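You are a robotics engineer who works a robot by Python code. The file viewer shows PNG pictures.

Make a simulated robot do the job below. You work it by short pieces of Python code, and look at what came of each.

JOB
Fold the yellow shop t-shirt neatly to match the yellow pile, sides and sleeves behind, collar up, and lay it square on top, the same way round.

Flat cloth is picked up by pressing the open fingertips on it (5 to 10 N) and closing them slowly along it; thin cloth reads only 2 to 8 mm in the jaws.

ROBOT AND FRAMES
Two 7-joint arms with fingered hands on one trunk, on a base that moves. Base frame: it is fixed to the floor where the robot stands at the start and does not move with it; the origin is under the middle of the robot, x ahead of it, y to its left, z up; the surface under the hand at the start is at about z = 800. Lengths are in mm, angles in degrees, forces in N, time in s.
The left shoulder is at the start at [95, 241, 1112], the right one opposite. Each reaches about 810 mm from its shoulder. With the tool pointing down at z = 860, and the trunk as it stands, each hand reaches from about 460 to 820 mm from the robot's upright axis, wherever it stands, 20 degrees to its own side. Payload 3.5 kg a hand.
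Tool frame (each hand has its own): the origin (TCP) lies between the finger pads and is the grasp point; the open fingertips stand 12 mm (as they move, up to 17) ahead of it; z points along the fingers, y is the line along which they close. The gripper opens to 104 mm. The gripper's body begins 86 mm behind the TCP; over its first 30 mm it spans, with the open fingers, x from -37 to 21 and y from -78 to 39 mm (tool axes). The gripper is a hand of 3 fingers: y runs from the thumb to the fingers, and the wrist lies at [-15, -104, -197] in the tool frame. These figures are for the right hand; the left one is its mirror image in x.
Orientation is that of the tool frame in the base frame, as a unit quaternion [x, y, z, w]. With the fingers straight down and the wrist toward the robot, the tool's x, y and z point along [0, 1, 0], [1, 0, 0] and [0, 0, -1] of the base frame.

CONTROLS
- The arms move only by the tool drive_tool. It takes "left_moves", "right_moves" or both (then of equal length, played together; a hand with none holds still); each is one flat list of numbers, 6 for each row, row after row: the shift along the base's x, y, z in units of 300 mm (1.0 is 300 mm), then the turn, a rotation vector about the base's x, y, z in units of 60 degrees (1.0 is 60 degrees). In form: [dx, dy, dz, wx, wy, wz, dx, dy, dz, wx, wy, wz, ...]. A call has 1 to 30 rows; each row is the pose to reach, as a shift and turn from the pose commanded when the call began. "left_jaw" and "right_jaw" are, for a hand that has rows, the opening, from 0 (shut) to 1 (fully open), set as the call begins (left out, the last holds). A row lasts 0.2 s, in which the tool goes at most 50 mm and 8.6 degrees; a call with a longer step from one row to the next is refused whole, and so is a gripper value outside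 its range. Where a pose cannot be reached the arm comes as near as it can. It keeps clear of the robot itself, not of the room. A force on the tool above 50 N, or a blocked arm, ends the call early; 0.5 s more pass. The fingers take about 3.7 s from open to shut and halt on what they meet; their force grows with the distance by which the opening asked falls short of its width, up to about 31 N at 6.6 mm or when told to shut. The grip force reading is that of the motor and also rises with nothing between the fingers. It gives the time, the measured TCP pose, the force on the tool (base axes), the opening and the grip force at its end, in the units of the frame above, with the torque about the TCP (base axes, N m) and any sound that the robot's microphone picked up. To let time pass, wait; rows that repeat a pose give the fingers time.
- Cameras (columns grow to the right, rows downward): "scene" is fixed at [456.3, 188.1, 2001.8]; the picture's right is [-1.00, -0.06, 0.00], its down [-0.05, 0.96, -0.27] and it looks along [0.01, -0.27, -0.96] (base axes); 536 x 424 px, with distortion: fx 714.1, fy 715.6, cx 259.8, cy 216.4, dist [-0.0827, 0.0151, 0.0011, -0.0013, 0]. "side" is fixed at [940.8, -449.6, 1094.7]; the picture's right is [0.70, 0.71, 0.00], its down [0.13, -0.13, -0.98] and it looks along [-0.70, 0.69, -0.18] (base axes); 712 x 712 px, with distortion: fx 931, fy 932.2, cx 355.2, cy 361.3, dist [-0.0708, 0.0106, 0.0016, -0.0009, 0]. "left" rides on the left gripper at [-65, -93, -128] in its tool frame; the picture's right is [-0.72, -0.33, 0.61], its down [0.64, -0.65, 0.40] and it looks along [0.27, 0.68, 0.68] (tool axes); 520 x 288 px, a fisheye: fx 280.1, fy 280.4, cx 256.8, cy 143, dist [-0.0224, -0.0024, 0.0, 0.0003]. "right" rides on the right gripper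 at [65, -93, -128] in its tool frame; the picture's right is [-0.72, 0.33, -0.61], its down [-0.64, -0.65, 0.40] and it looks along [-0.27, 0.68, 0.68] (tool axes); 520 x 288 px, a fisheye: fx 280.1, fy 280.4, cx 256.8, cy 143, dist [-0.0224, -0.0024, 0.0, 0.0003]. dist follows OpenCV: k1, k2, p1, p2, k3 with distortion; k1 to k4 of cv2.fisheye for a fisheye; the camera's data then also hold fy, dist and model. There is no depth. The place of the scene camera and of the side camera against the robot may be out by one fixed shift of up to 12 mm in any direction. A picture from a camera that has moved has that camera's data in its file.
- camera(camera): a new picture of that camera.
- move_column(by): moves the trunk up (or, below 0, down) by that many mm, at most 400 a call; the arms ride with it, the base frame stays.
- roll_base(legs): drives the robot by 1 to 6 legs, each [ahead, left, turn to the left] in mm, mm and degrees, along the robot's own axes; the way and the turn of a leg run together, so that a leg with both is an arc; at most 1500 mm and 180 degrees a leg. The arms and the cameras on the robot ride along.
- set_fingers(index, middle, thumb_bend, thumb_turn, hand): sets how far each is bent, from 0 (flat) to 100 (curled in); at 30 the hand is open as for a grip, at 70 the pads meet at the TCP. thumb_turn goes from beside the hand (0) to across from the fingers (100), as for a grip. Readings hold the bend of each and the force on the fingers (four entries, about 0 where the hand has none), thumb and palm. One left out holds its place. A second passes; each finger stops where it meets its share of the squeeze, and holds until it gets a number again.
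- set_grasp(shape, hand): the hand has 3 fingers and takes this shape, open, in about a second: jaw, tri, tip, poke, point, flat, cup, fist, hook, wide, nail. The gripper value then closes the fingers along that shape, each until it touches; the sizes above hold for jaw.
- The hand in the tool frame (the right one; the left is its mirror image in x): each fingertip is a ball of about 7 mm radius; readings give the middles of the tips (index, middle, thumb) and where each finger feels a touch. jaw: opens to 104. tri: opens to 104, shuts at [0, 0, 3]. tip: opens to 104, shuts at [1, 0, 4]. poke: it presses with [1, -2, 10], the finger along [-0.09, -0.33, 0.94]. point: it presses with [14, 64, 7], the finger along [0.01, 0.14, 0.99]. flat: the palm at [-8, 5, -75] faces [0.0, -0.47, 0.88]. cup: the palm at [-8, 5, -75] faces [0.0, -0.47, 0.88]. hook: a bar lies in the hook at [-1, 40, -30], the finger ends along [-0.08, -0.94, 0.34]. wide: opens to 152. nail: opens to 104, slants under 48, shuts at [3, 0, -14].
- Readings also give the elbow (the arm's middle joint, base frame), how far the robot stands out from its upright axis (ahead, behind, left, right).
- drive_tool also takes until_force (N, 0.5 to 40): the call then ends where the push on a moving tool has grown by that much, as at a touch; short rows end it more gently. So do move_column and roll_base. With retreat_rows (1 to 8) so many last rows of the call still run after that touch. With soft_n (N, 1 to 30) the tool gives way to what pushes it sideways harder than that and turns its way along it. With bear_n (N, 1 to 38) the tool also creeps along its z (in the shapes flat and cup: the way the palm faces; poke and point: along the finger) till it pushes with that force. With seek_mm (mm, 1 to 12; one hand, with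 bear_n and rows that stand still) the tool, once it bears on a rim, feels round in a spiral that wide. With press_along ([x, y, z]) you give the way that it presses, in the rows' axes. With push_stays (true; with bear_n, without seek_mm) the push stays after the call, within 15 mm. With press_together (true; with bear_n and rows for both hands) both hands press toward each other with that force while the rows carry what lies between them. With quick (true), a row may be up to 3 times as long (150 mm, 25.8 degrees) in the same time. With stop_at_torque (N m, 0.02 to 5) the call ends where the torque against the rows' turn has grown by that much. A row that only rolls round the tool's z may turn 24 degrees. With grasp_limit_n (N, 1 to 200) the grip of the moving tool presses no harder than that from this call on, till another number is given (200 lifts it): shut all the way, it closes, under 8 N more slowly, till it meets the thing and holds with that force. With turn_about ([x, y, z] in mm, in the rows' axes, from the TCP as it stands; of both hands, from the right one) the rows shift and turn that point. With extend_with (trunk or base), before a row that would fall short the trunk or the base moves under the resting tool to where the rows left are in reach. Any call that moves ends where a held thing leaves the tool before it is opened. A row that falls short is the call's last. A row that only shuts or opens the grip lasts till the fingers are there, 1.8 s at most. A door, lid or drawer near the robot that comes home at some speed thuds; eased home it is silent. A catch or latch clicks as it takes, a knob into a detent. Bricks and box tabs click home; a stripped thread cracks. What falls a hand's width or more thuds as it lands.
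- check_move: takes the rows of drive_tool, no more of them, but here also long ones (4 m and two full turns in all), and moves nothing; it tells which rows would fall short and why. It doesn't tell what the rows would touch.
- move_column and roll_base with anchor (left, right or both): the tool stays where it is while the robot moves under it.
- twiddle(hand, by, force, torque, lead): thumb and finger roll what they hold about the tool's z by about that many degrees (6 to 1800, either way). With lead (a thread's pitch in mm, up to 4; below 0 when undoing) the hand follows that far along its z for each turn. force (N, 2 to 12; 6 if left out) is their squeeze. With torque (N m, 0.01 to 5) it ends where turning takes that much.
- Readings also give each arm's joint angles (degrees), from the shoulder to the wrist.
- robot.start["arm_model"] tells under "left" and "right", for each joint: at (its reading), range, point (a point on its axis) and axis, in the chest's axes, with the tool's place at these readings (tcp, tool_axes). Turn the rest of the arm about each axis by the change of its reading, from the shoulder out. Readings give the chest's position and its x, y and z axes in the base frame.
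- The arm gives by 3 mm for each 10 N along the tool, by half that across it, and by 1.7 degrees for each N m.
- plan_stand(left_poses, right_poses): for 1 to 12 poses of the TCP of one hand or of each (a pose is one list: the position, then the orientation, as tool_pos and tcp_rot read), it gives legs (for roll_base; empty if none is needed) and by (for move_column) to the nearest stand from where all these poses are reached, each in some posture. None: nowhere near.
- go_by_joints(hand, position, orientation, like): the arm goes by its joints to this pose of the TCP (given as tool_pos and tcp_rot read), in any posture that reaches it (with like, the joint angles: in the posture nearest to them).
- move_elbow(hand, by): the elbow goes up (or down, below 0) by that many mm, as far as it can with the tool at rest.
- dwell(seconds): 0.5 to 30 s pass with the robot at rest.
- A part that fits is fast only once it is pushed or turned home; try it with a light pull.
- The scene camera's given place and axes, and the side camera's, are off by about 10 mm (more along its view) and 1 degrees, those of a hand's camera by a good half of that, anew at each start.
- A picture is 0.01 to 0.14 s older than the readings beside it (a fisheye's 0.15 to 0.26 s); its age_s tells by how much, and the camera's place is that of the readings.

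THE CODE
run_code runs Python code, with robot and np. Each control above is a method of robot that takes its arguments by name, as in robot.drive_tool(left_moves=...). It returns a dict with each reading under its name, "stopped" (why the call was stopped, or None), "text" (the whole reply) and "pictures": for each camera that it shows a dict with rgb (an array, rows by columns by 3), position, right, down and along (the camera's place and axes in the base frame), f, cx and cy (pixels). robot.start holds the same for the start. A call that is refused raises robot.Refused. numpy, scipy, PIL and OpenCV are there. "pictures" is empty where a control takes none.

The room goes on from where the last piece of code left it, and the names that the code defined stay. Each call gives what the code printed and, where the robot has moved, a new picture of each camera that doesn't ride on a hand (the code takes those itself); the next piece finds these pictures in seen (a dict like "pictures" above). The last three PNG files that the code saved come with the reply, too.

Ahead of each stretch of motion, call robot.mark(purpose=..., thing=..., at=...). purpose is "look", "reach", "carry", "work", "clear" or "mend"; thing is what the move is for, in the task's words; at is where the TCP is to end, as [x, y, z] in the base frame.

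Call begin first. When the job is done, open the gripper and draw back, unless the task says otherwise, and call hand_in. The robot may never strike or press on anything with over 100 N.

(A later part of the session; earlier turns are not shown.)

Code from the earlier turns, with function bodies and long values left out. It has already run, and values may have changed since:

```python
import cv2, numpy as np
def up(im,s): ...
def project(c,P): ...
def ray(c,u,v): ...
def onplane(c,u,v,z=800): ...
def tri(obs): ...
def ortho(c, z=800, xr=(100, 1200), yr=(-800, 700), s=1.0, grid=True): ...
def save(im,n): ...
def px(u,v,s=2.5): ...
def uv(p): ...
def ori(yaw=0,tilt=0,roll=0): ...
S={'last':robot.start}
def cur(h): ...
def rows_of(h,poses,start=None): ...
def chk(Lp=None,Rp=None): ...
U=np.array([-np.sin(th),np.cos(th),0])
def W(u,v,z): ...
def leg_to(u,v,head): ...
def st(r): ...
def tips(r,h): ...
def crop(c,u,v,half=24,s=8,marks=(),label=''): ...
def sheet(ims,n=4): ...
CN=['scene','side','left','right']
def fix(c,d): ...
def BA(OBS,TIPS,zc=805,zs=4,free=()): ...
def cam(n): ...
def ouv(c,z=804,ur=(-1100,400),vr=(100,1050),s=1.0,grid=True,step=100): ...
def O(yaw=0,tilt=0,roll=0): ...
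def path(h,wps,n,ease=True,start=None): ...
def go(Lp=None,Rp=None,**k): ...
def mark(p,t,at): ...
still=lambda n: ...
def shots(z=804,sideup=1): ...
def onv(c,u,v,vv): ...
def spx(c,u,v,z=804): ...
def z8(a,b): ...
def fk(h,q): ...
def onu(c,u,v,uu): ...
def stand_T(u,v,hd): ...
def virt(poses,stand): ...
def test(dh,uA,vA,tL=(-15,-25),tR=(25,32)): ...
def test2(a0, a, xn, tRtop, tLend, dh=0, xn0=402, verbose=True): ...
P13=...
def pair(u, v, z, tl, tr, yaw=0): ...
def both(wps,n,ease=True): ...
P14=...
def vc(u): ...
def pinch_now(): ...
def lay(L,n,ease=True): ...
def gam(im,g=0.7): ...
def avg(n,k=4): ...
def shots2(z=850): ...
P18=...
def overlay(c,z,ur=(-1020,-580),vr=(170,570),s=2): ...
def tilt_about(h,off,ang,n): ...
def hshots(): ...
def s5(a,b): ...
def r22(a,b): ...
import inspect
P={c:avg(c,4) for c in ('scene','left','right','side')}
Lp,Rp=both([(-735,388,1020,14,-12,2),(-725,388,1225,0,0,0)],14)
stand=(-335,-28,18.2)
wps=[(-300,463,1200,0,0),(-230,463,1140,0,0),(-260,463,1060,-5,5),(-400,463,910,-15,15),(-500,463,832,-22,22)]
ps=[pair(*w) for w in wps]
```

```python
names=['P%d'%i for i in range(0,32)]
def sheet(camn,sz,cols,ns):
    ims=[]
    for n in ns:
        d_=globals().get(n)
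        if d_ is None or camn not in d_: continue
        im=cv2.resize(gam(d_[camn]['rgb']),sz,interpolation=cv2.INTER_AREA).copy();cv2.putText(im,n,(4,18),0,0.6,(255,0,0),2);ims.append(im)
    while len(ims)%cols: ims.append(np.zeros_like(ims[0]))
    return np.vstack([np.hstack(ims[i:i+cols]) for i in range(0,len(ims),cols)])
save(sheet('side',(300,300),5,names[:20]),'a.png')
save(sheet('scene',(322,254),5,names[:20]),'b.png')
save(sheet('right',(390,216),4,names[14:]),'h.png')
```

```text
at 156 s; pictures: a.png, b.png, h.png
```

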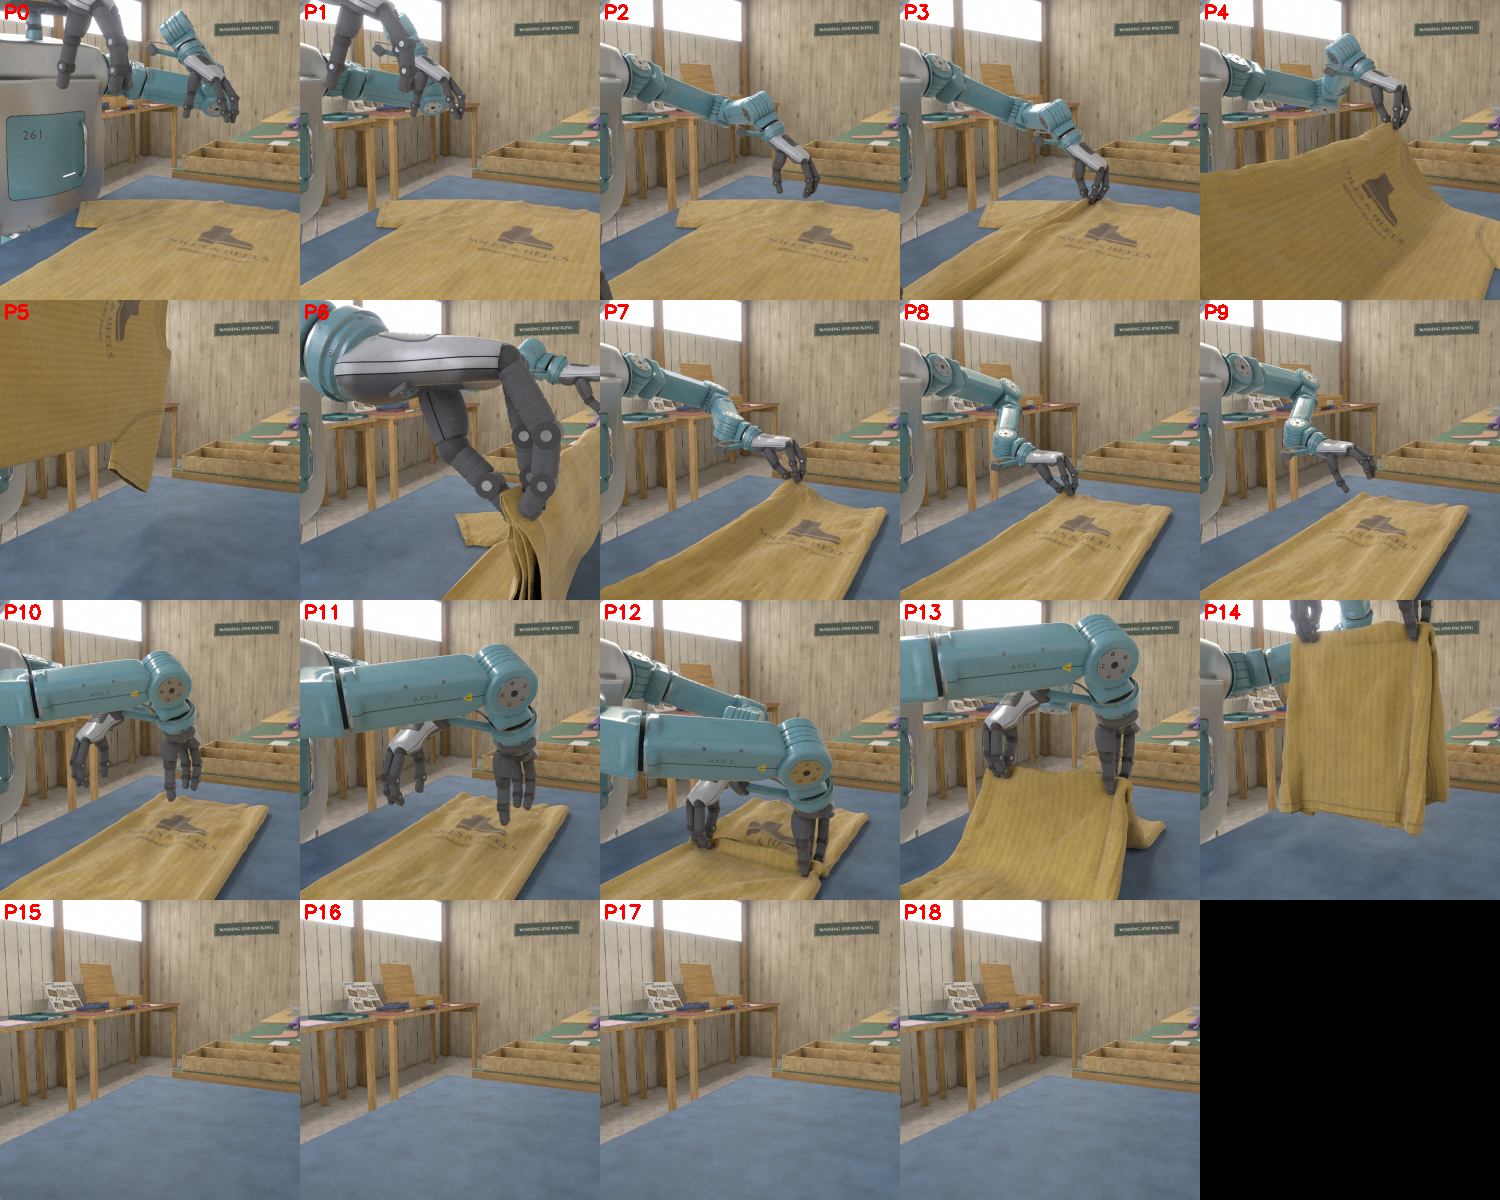

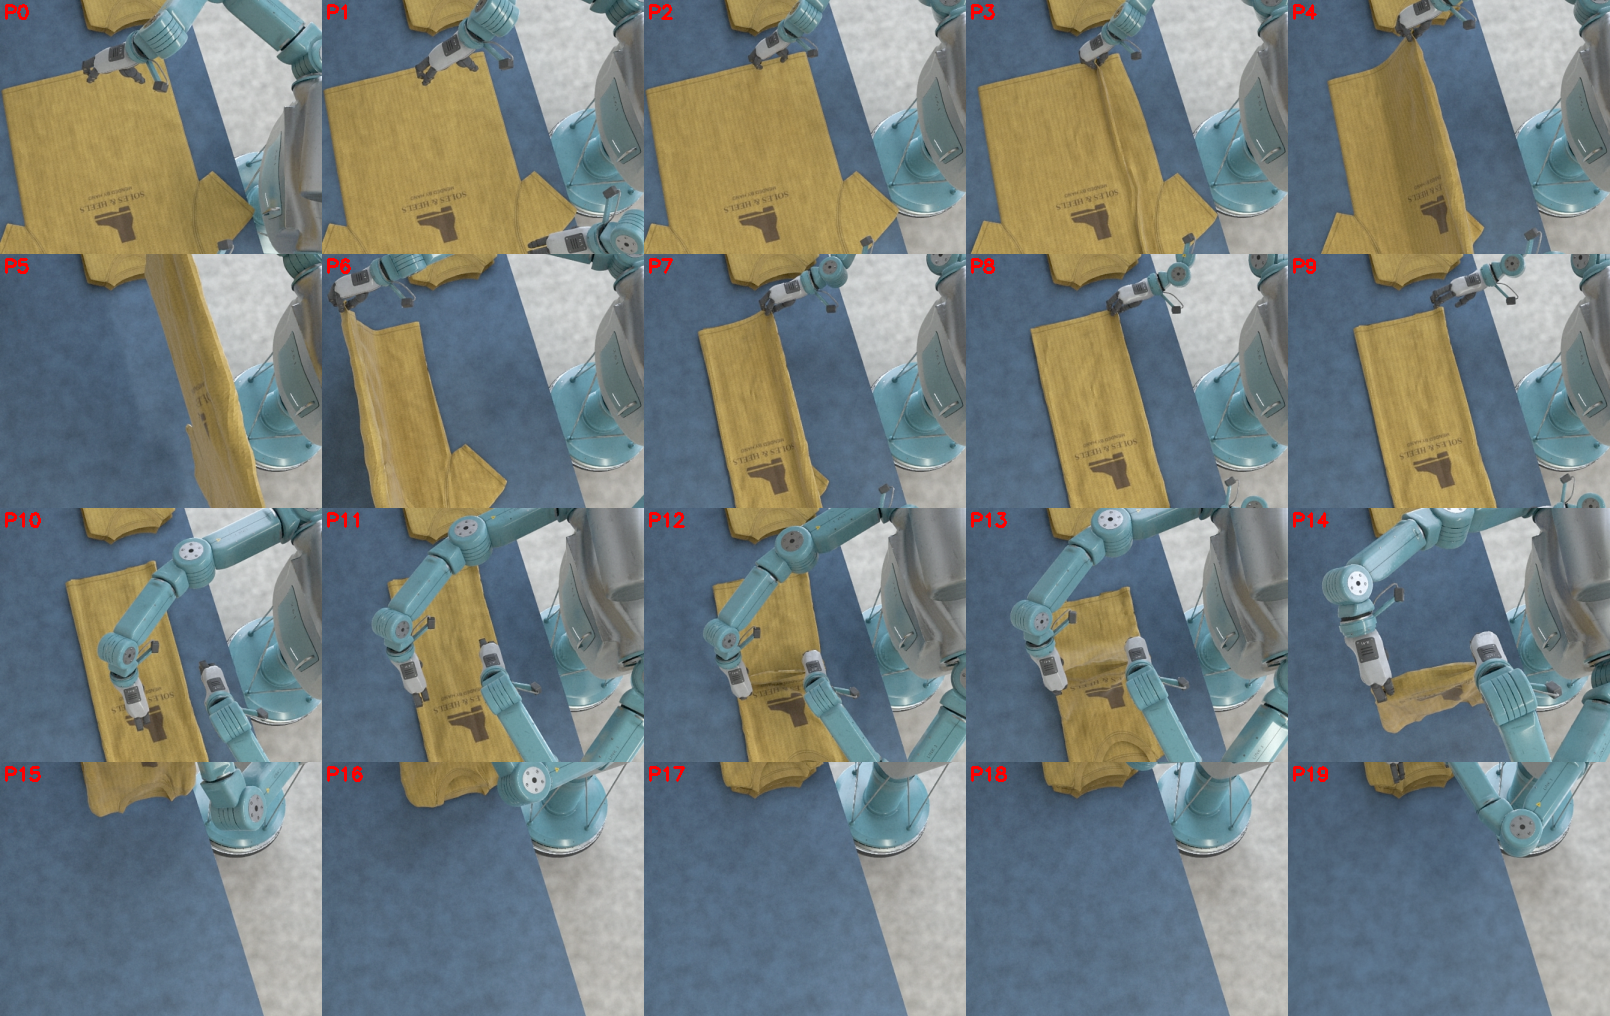

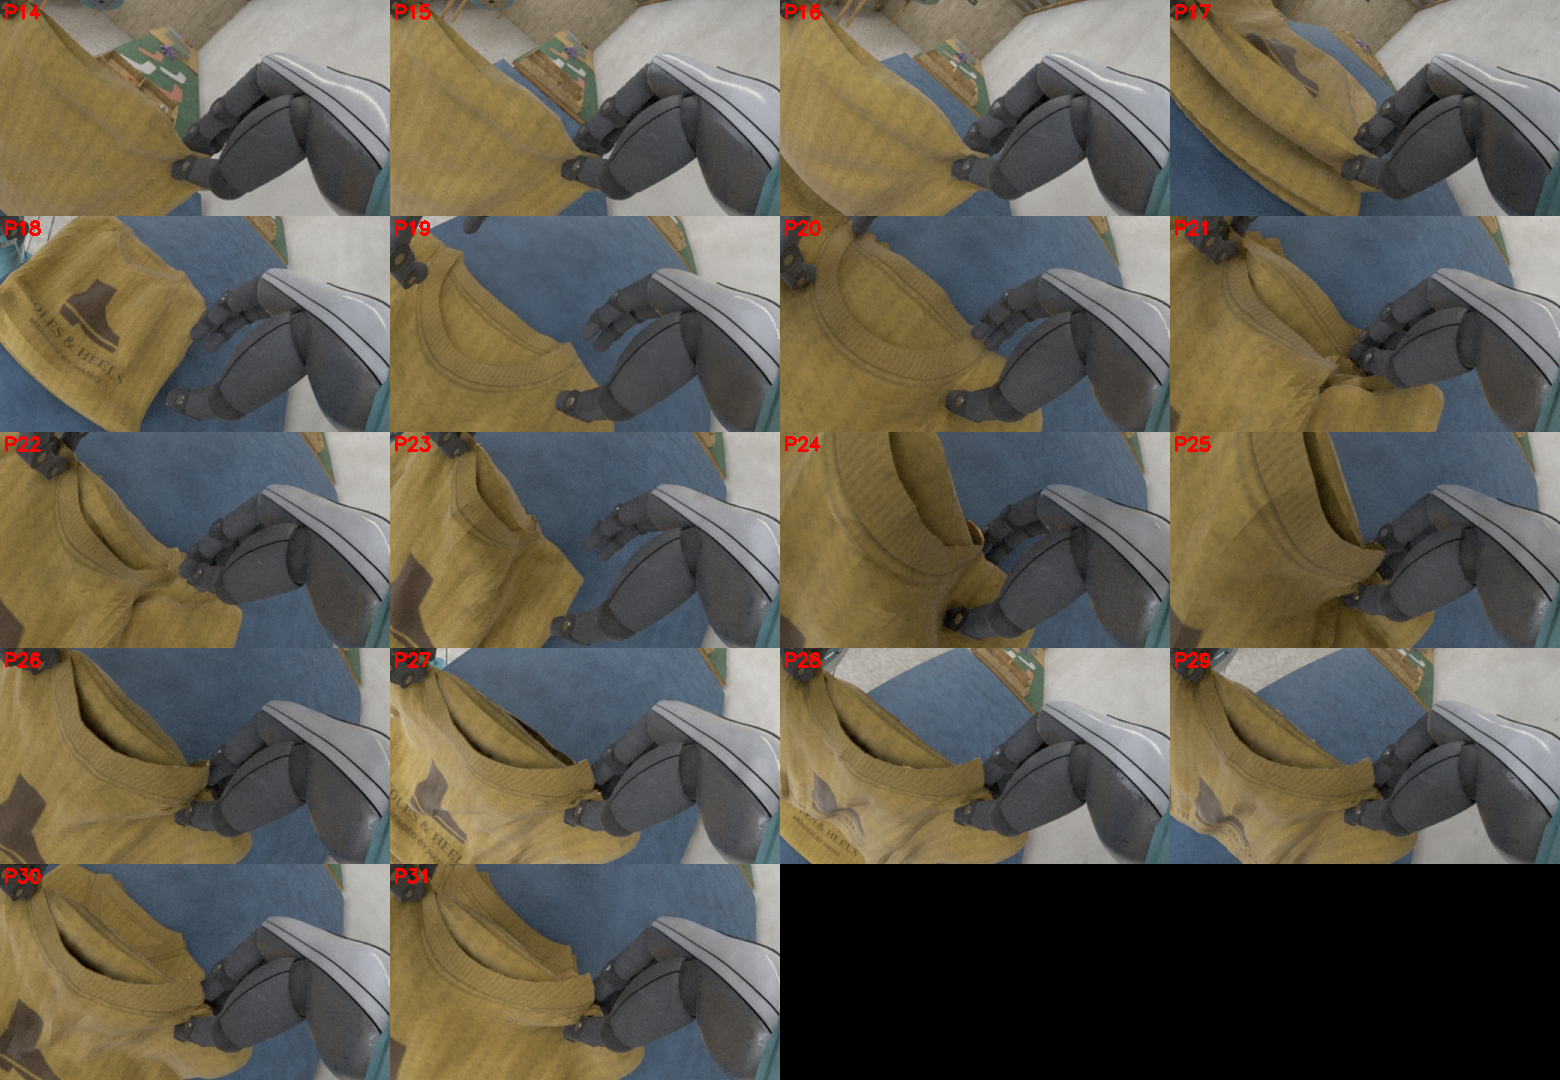

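```python
save(np.hstack([gam(P14['side']['rgb']),gam(P13['side']['rgb'])]),'a.png')
save(sheet('left',(520,288),3,names[17:]),'h.png')
save(gam(up(P18['right']['rgb'],2.6)),'b.png')
```

```text
at 156 s; pictures: a.png, h.png, b.png
```

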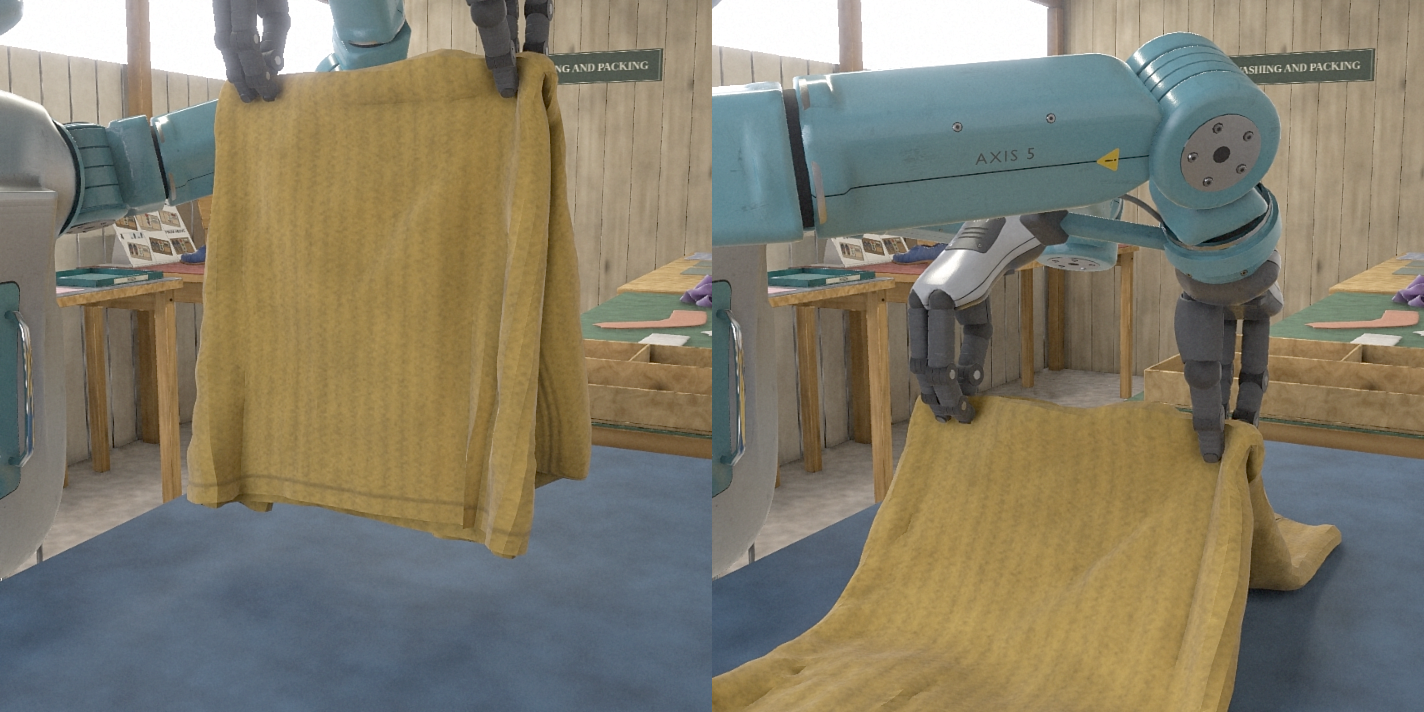

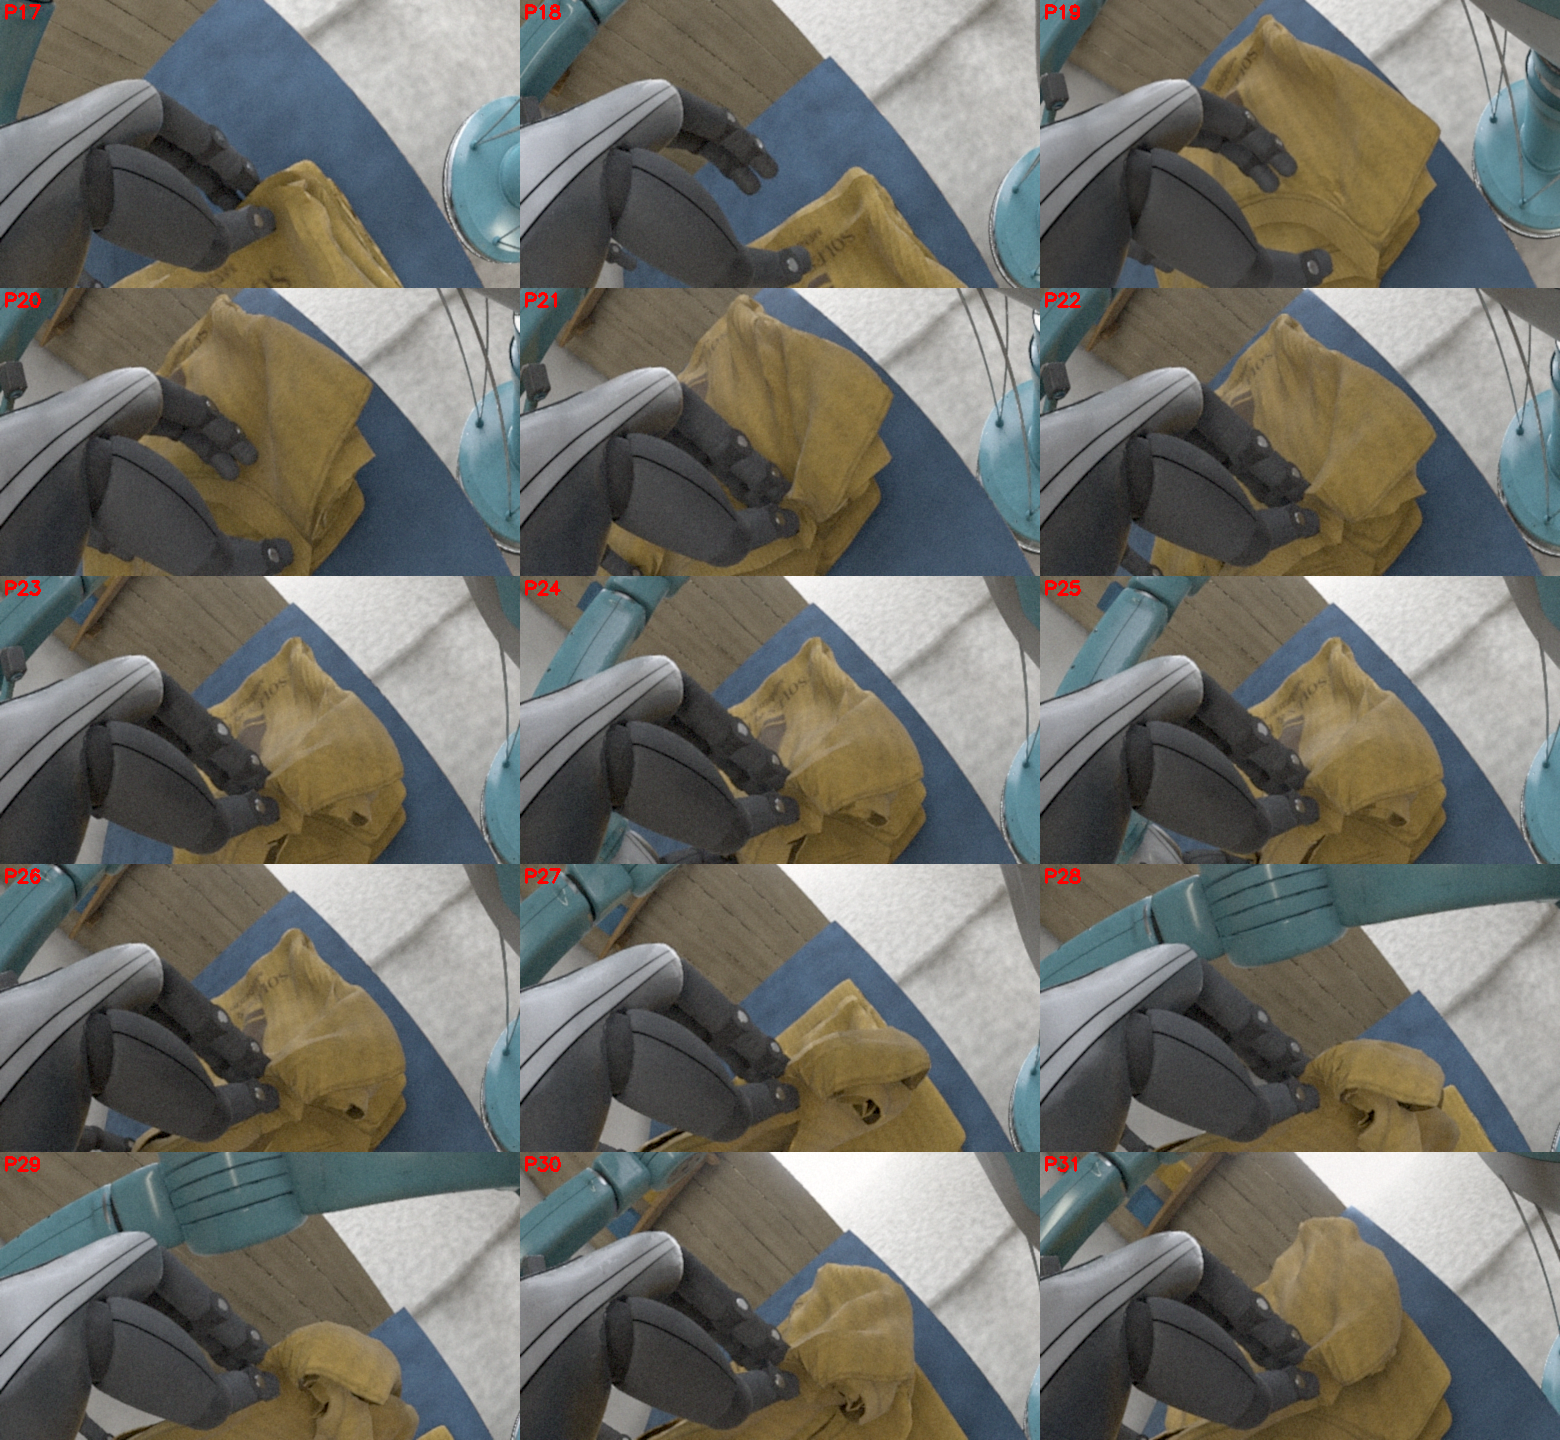

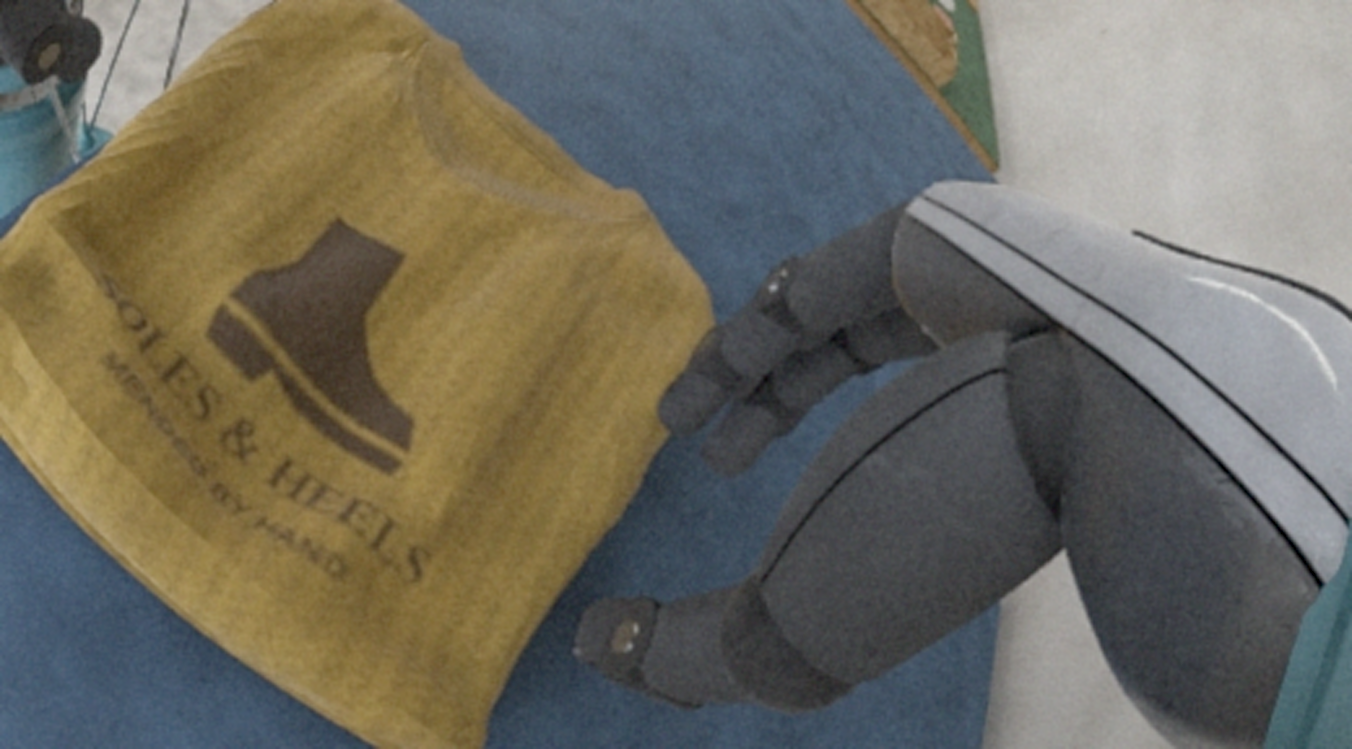

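```python
def chk(Lp=None,Rp=None,quiet=False):
    a={}
    if Lp: a['left_moves']=rows_of('left',Lp)
    if Rp: a['right_moves']=rows_of('right',Rp)
    r=robot.check_move(**a)
    t=[l for l in r['text'].split('\n') if 'fingertips' not in l]
    if not quiet: print('  ',' | '.join(x[:170] for x in t))
    return 'fall short' not in r['text']
for (u,v,z,tl,tr) in [(-725,375,1210,0,0),(-725,375,1210,0,15),(-760,375,1210,0,10),(-700,365,1200,0,15),(-680,365,1200,0,25),(-760,365,1215,0,20)]:
    Lp,Rp=both([(-735,385,1020,14,-10,2),(u,v,z,tl,tr,0)],12);print((u,v,z,tl,tr));chk(Lp,Rp)
stand=(-300,-25,18.2)
for vv in (440,450):
    wps=[(-300,vv,1200,0,15),(-235,vv,1135,0,15),(-260,vv,1060,-5,15),(-400,vv,910,-15,20),(-500,vv,832,-22,22)]
    ps=[pair(*w) for w in wps]
    print(vv);chk(virt([p[0] for p in ps],stand),virt([p[1] for p in ps],stand))
```

```text
(-725, 375, 1210, 0, 0)
   right hand would fall short: row 12 (row 12: the arm is stretched; short by 9.0 mm and 0.0 degrees; the last pose is in reach with the trunk moved by 50.0 mm; with extend
(-725, 375, 1210, 0, 15)
   every row is in reach
(-760, 375, 1210, 0, 10)
   every row is in reach
(-700, 365, 1200, 0, 15)
   every row is in reach
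(-680, 365, 1200, 0, 25)
   every row is in reach
(-760, 365, 1215, 0, 20)
   every row is in reach
440
   every row is in reach
450
   every row is in reach
at 160 s; pictures: scene, side
```

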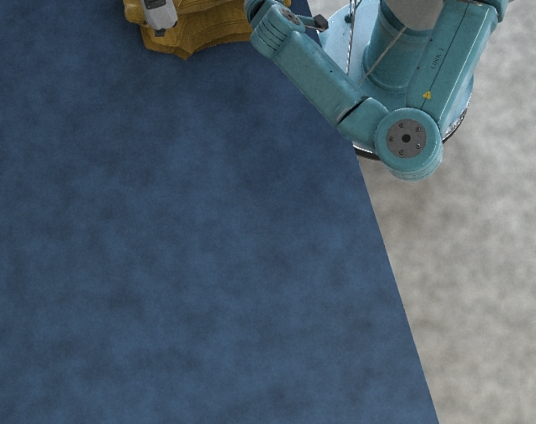

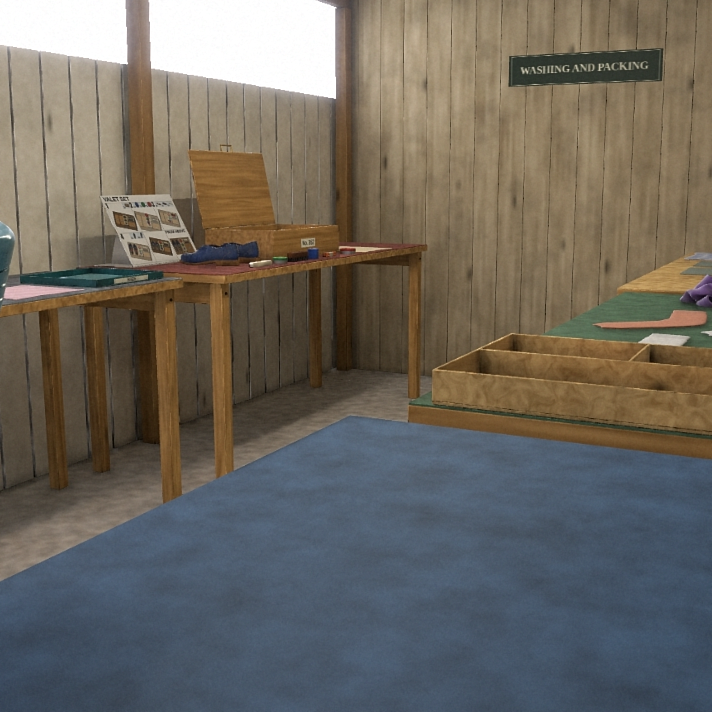

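```python
Lp,Rp=both([(-728,384,1020,14,-8,2),(-700,370,1200,0,15,1)],14)
assert chk(Lp,Rp)
mark('mend','yellow t-shirt: lift it off the pile to refold it',Lp[-1][0])
r=go(Lp,Rp)
pinch_now()
P32=hshots()
```

```text
every row is in reach
t 166.6 stopped None
  left uvz [-708.8  282.3 1204.1] F(uvz) [-0.1  1.6 -0.6] w 0.0 g 31.1 ff [0.1, 0.1, 0.0, 0.0, 0.0, 0.1]
  right uvz [-692.3  458.3 1205. ] F(uvz) [ 0.7 -1.7 -1.3] w 0.0 g 15.8 ff [0.1, 0.0, 0.0, 0.0, 0.0, 0.0]
pinches [-701.9  282.2 1200.5] [-698.1  458.5 1199.4] mid [-700.   370.3 1200. ] yaw 1.2400105785187392
at 167 s; pictures: scene, side, h.png, a.png
```

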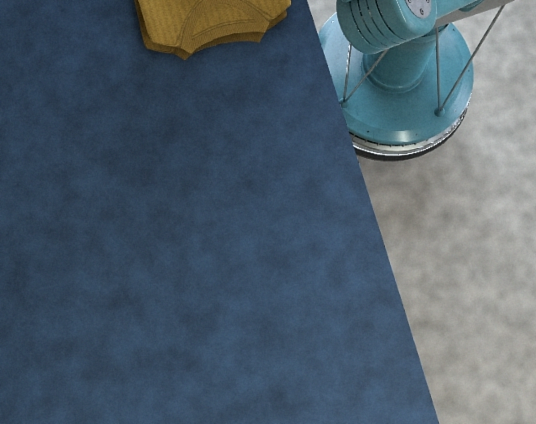

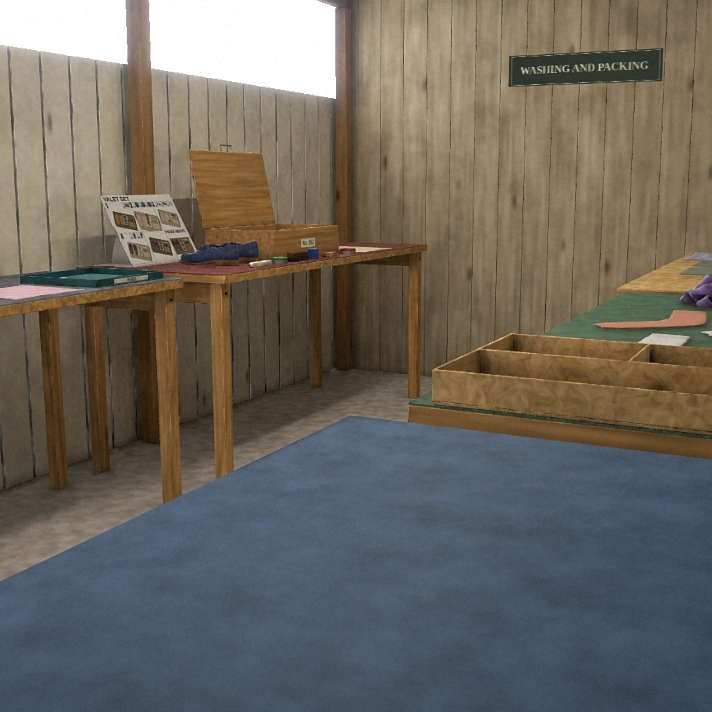

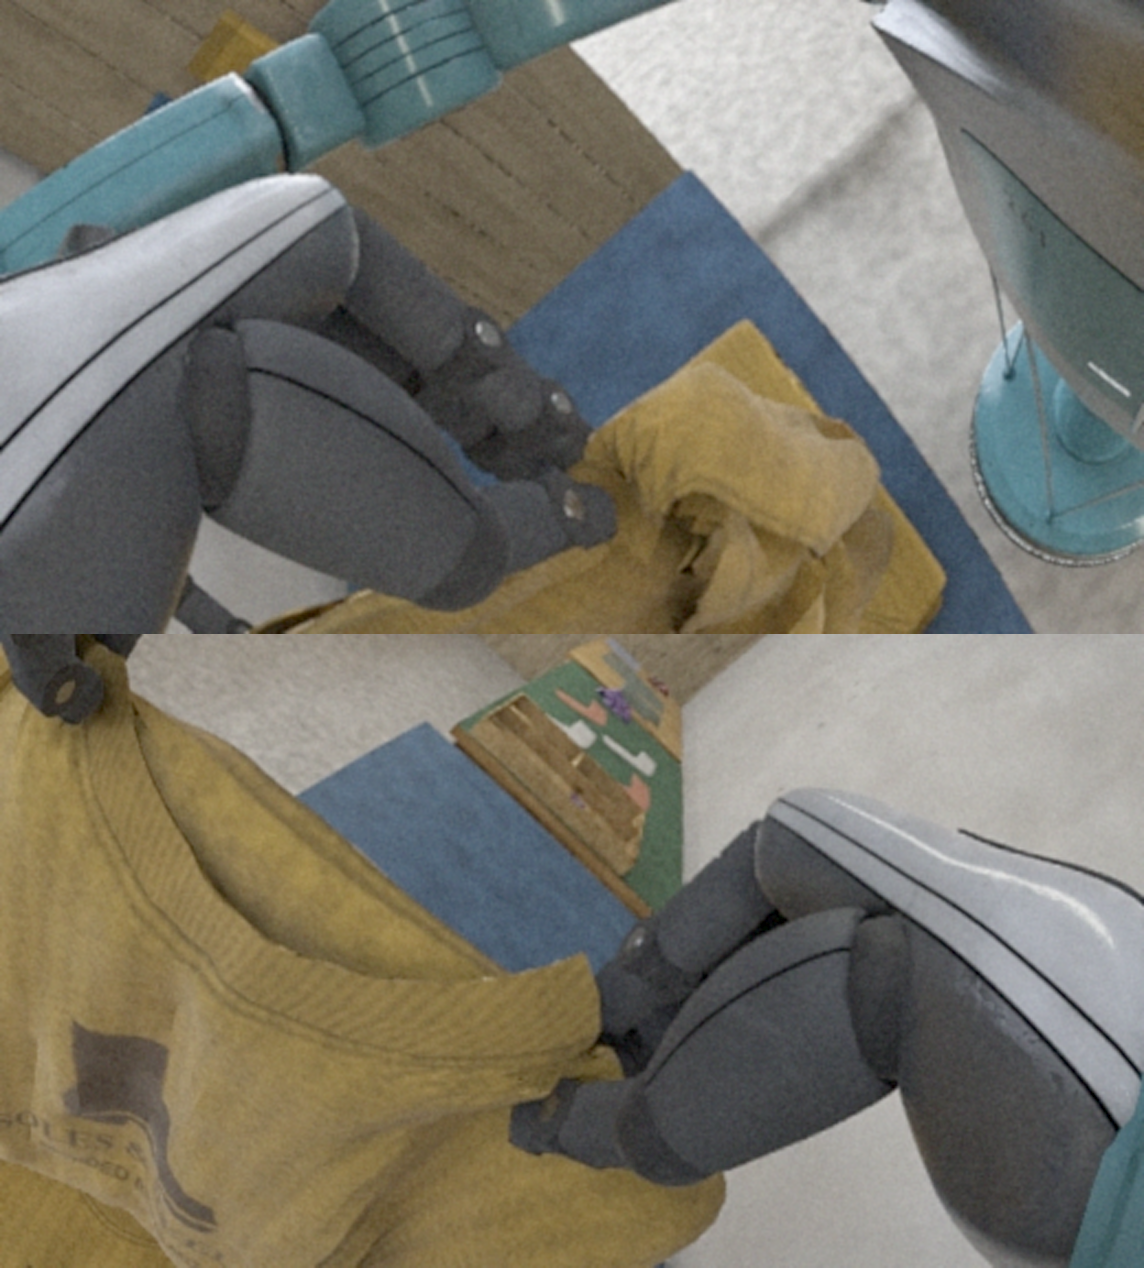

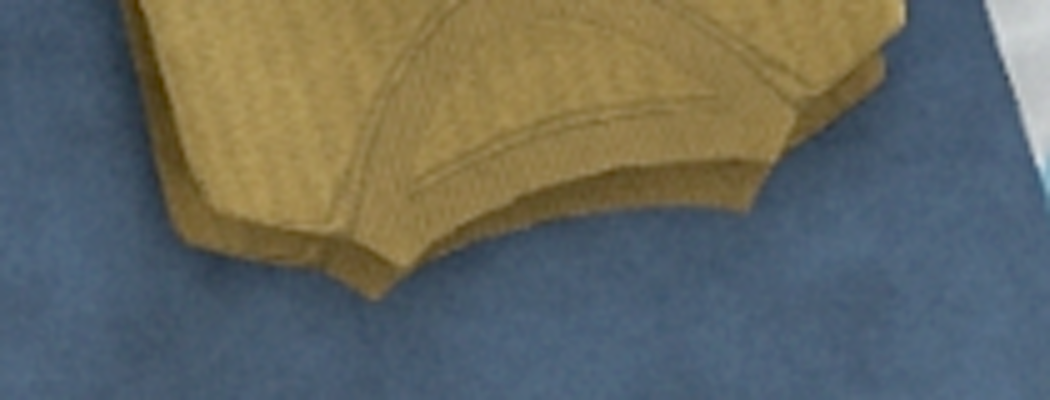

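```python
lg=leg_to(-300,-32,18.2);print(lg)
mark('mend','yellow t-shirt: carry it to the free table',W(-270,355,1204))
r=st(robot.roll_base(legs=[lg]))
x,y,h=r['robot x, y, heading'];print(uv(np.array([x,y,0])),h)
pinch_now()
P33={c:cam(c) for c in CN}
save(gam(up(P33['scene']['rgb'],2.2)),'a.png');save(gam(up(P33['side']['rgb'],1.5)),'b.png')
```

```text
[74.72563896933327, 436.54504072239735, -0.9000000000000021]
t 170.3 stopped None
  left uvz [-288.2  356.2 1203.6] F(uvz) [ 0.   2.2 -0.6] w 0.0 g 31.1 ff [0.1, 0.0, 0.0, 0.0, 0.0, 0.0]
  right uvz [-274.   532.5 1205.1] F(uvz) [ 0.8 -1.8 -0.6] w 0.0 g 15.5 ff [0.0, 0.1, 0.1, 0.0, 0.0, 0.0]
[-312.7  -27.     0. ] 18.2
pinches [-281.2  356.2 1200. ] [-279.7  532.5 1199.4] mid [-280.5  444.4 1199.7] yaw 0.4747224687408384
at 171 s; pictures: scene, side, a.png, b.png
```

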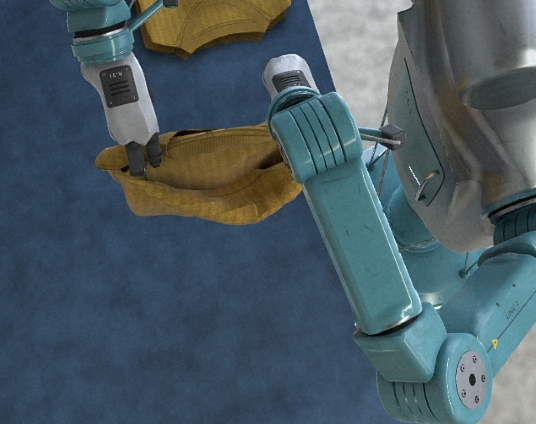

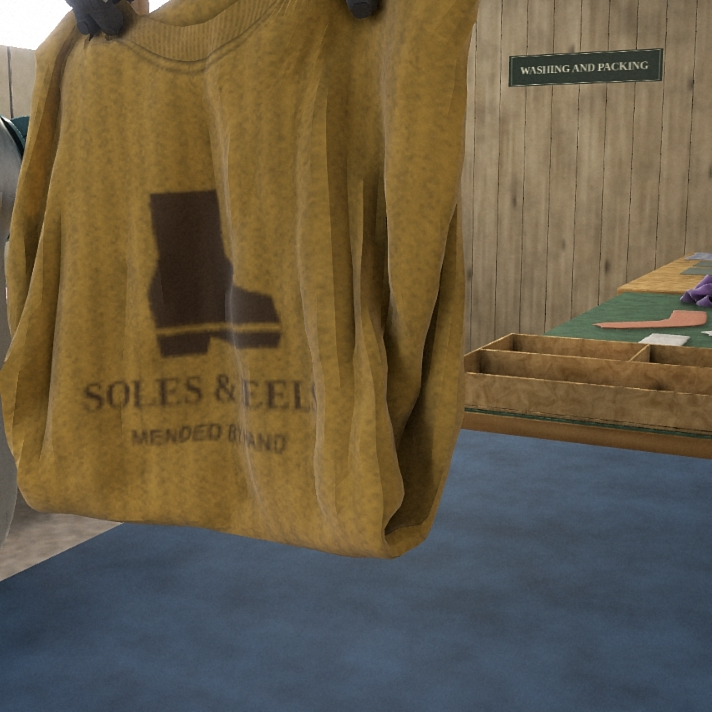

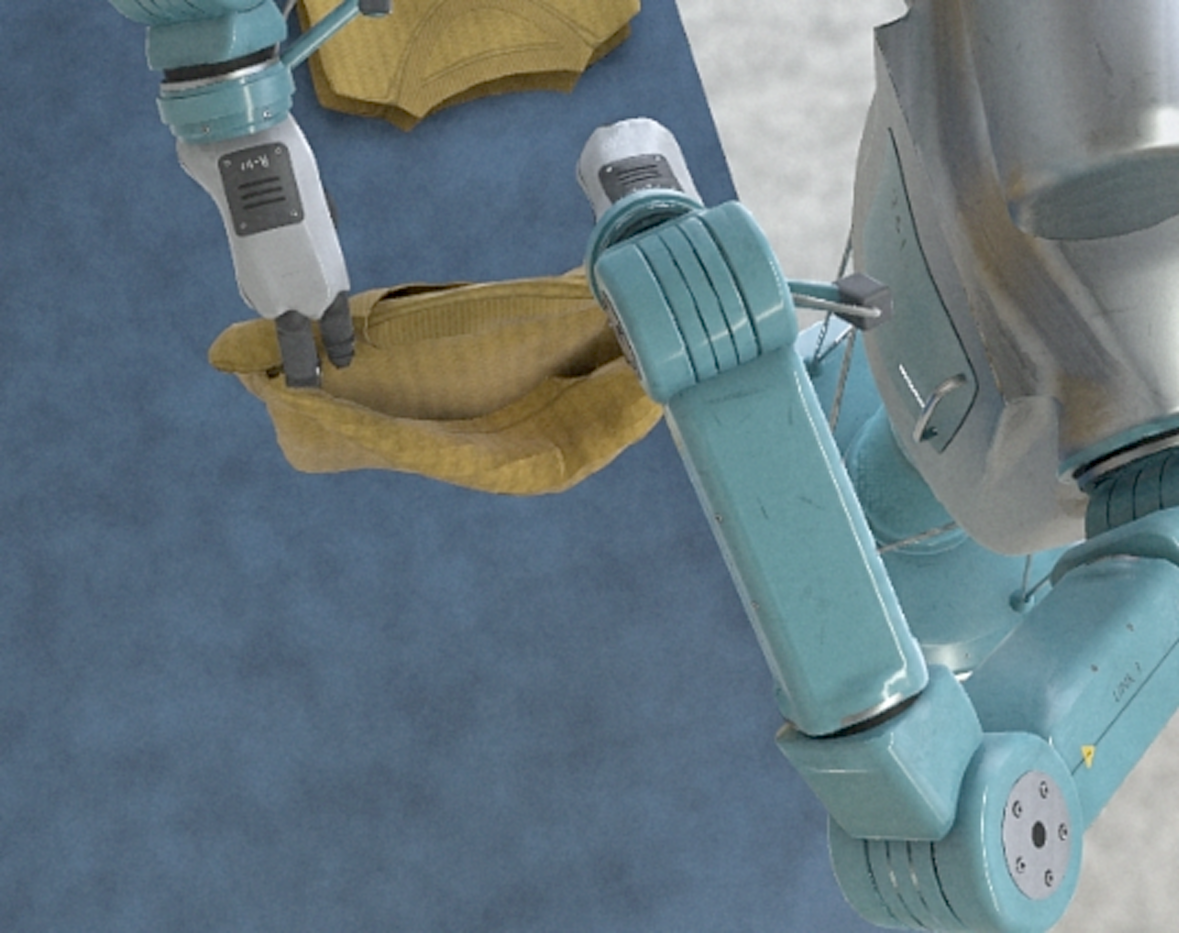

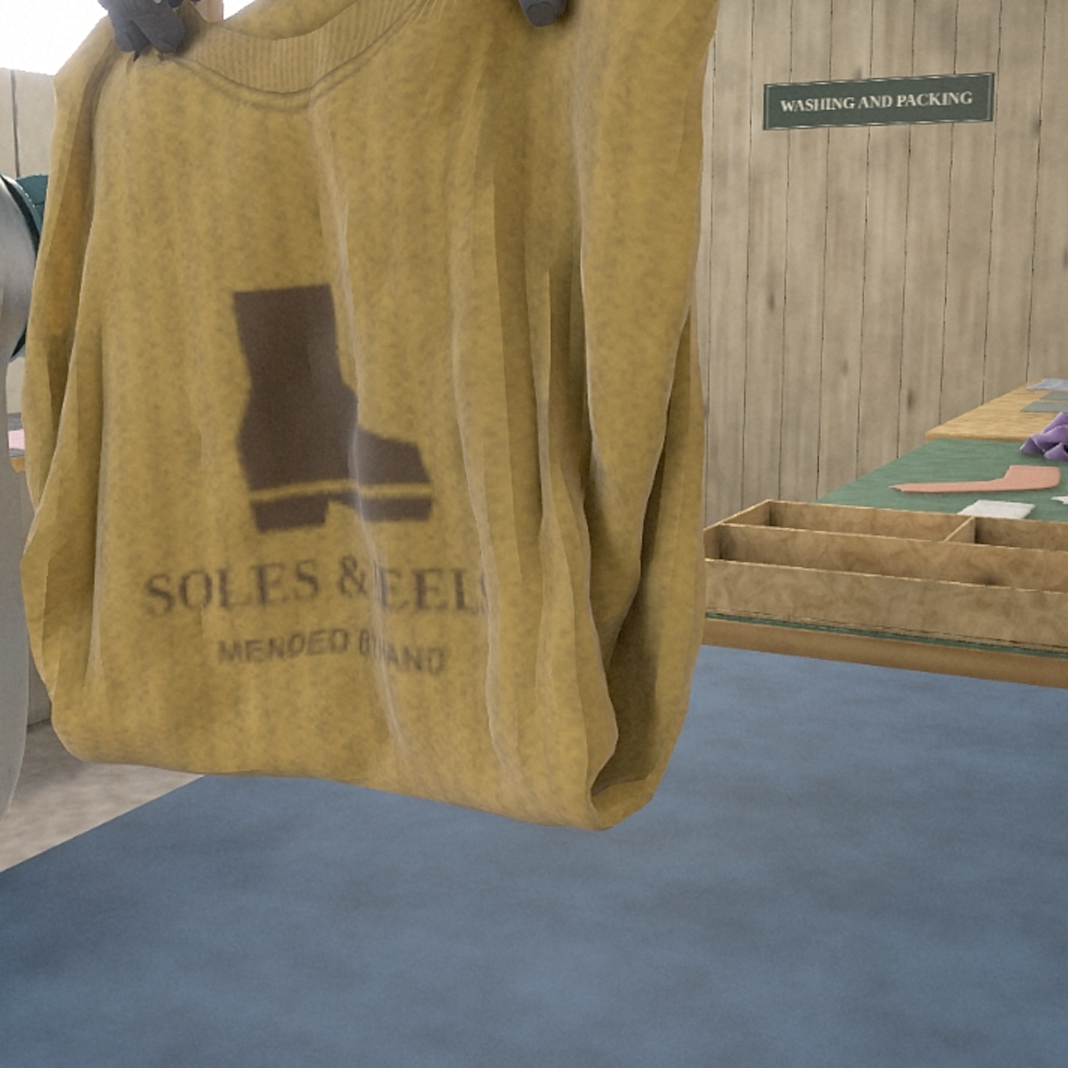

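```python
A=both([(-400,448,1175,0,10,0),(-505,450,1135,0,5,0)],8)
wps=[(-455,450,1060,8,0,0),(-330,450,930,18,-12,0),(-205,450,838,24,-18,0)]
ps=[pair(*w) for w in wps]
Lp=A[0]+path('left',[p[0] for p in ps],14,start=A[0][-1]);Rp=A[1]+path('right',[p[1] for p in ps],14,start=A[1][-1])
chk(Lp,Rp)
# afterwards: left pulls on, right over the far collar tip
q=O(90,0)
chk([Lp[-1],(Lp[-1][0]+80*U,Lp[-1][1])],[Rp[-1],(W(-140,525,812),q)])
P33b={c:avg(c,3) for c in ('left','right','scene')}
save(gam(up(P33b['left']['rgb'],2.6)),'h.png')
save(gam(up(P33b['scene']['rgb'][100:240,80:320],5)),'a.png')
```

```text
every row is in reach
   every row is in reach
at 172 s; pictures: scene, side, h.png, a.png
```

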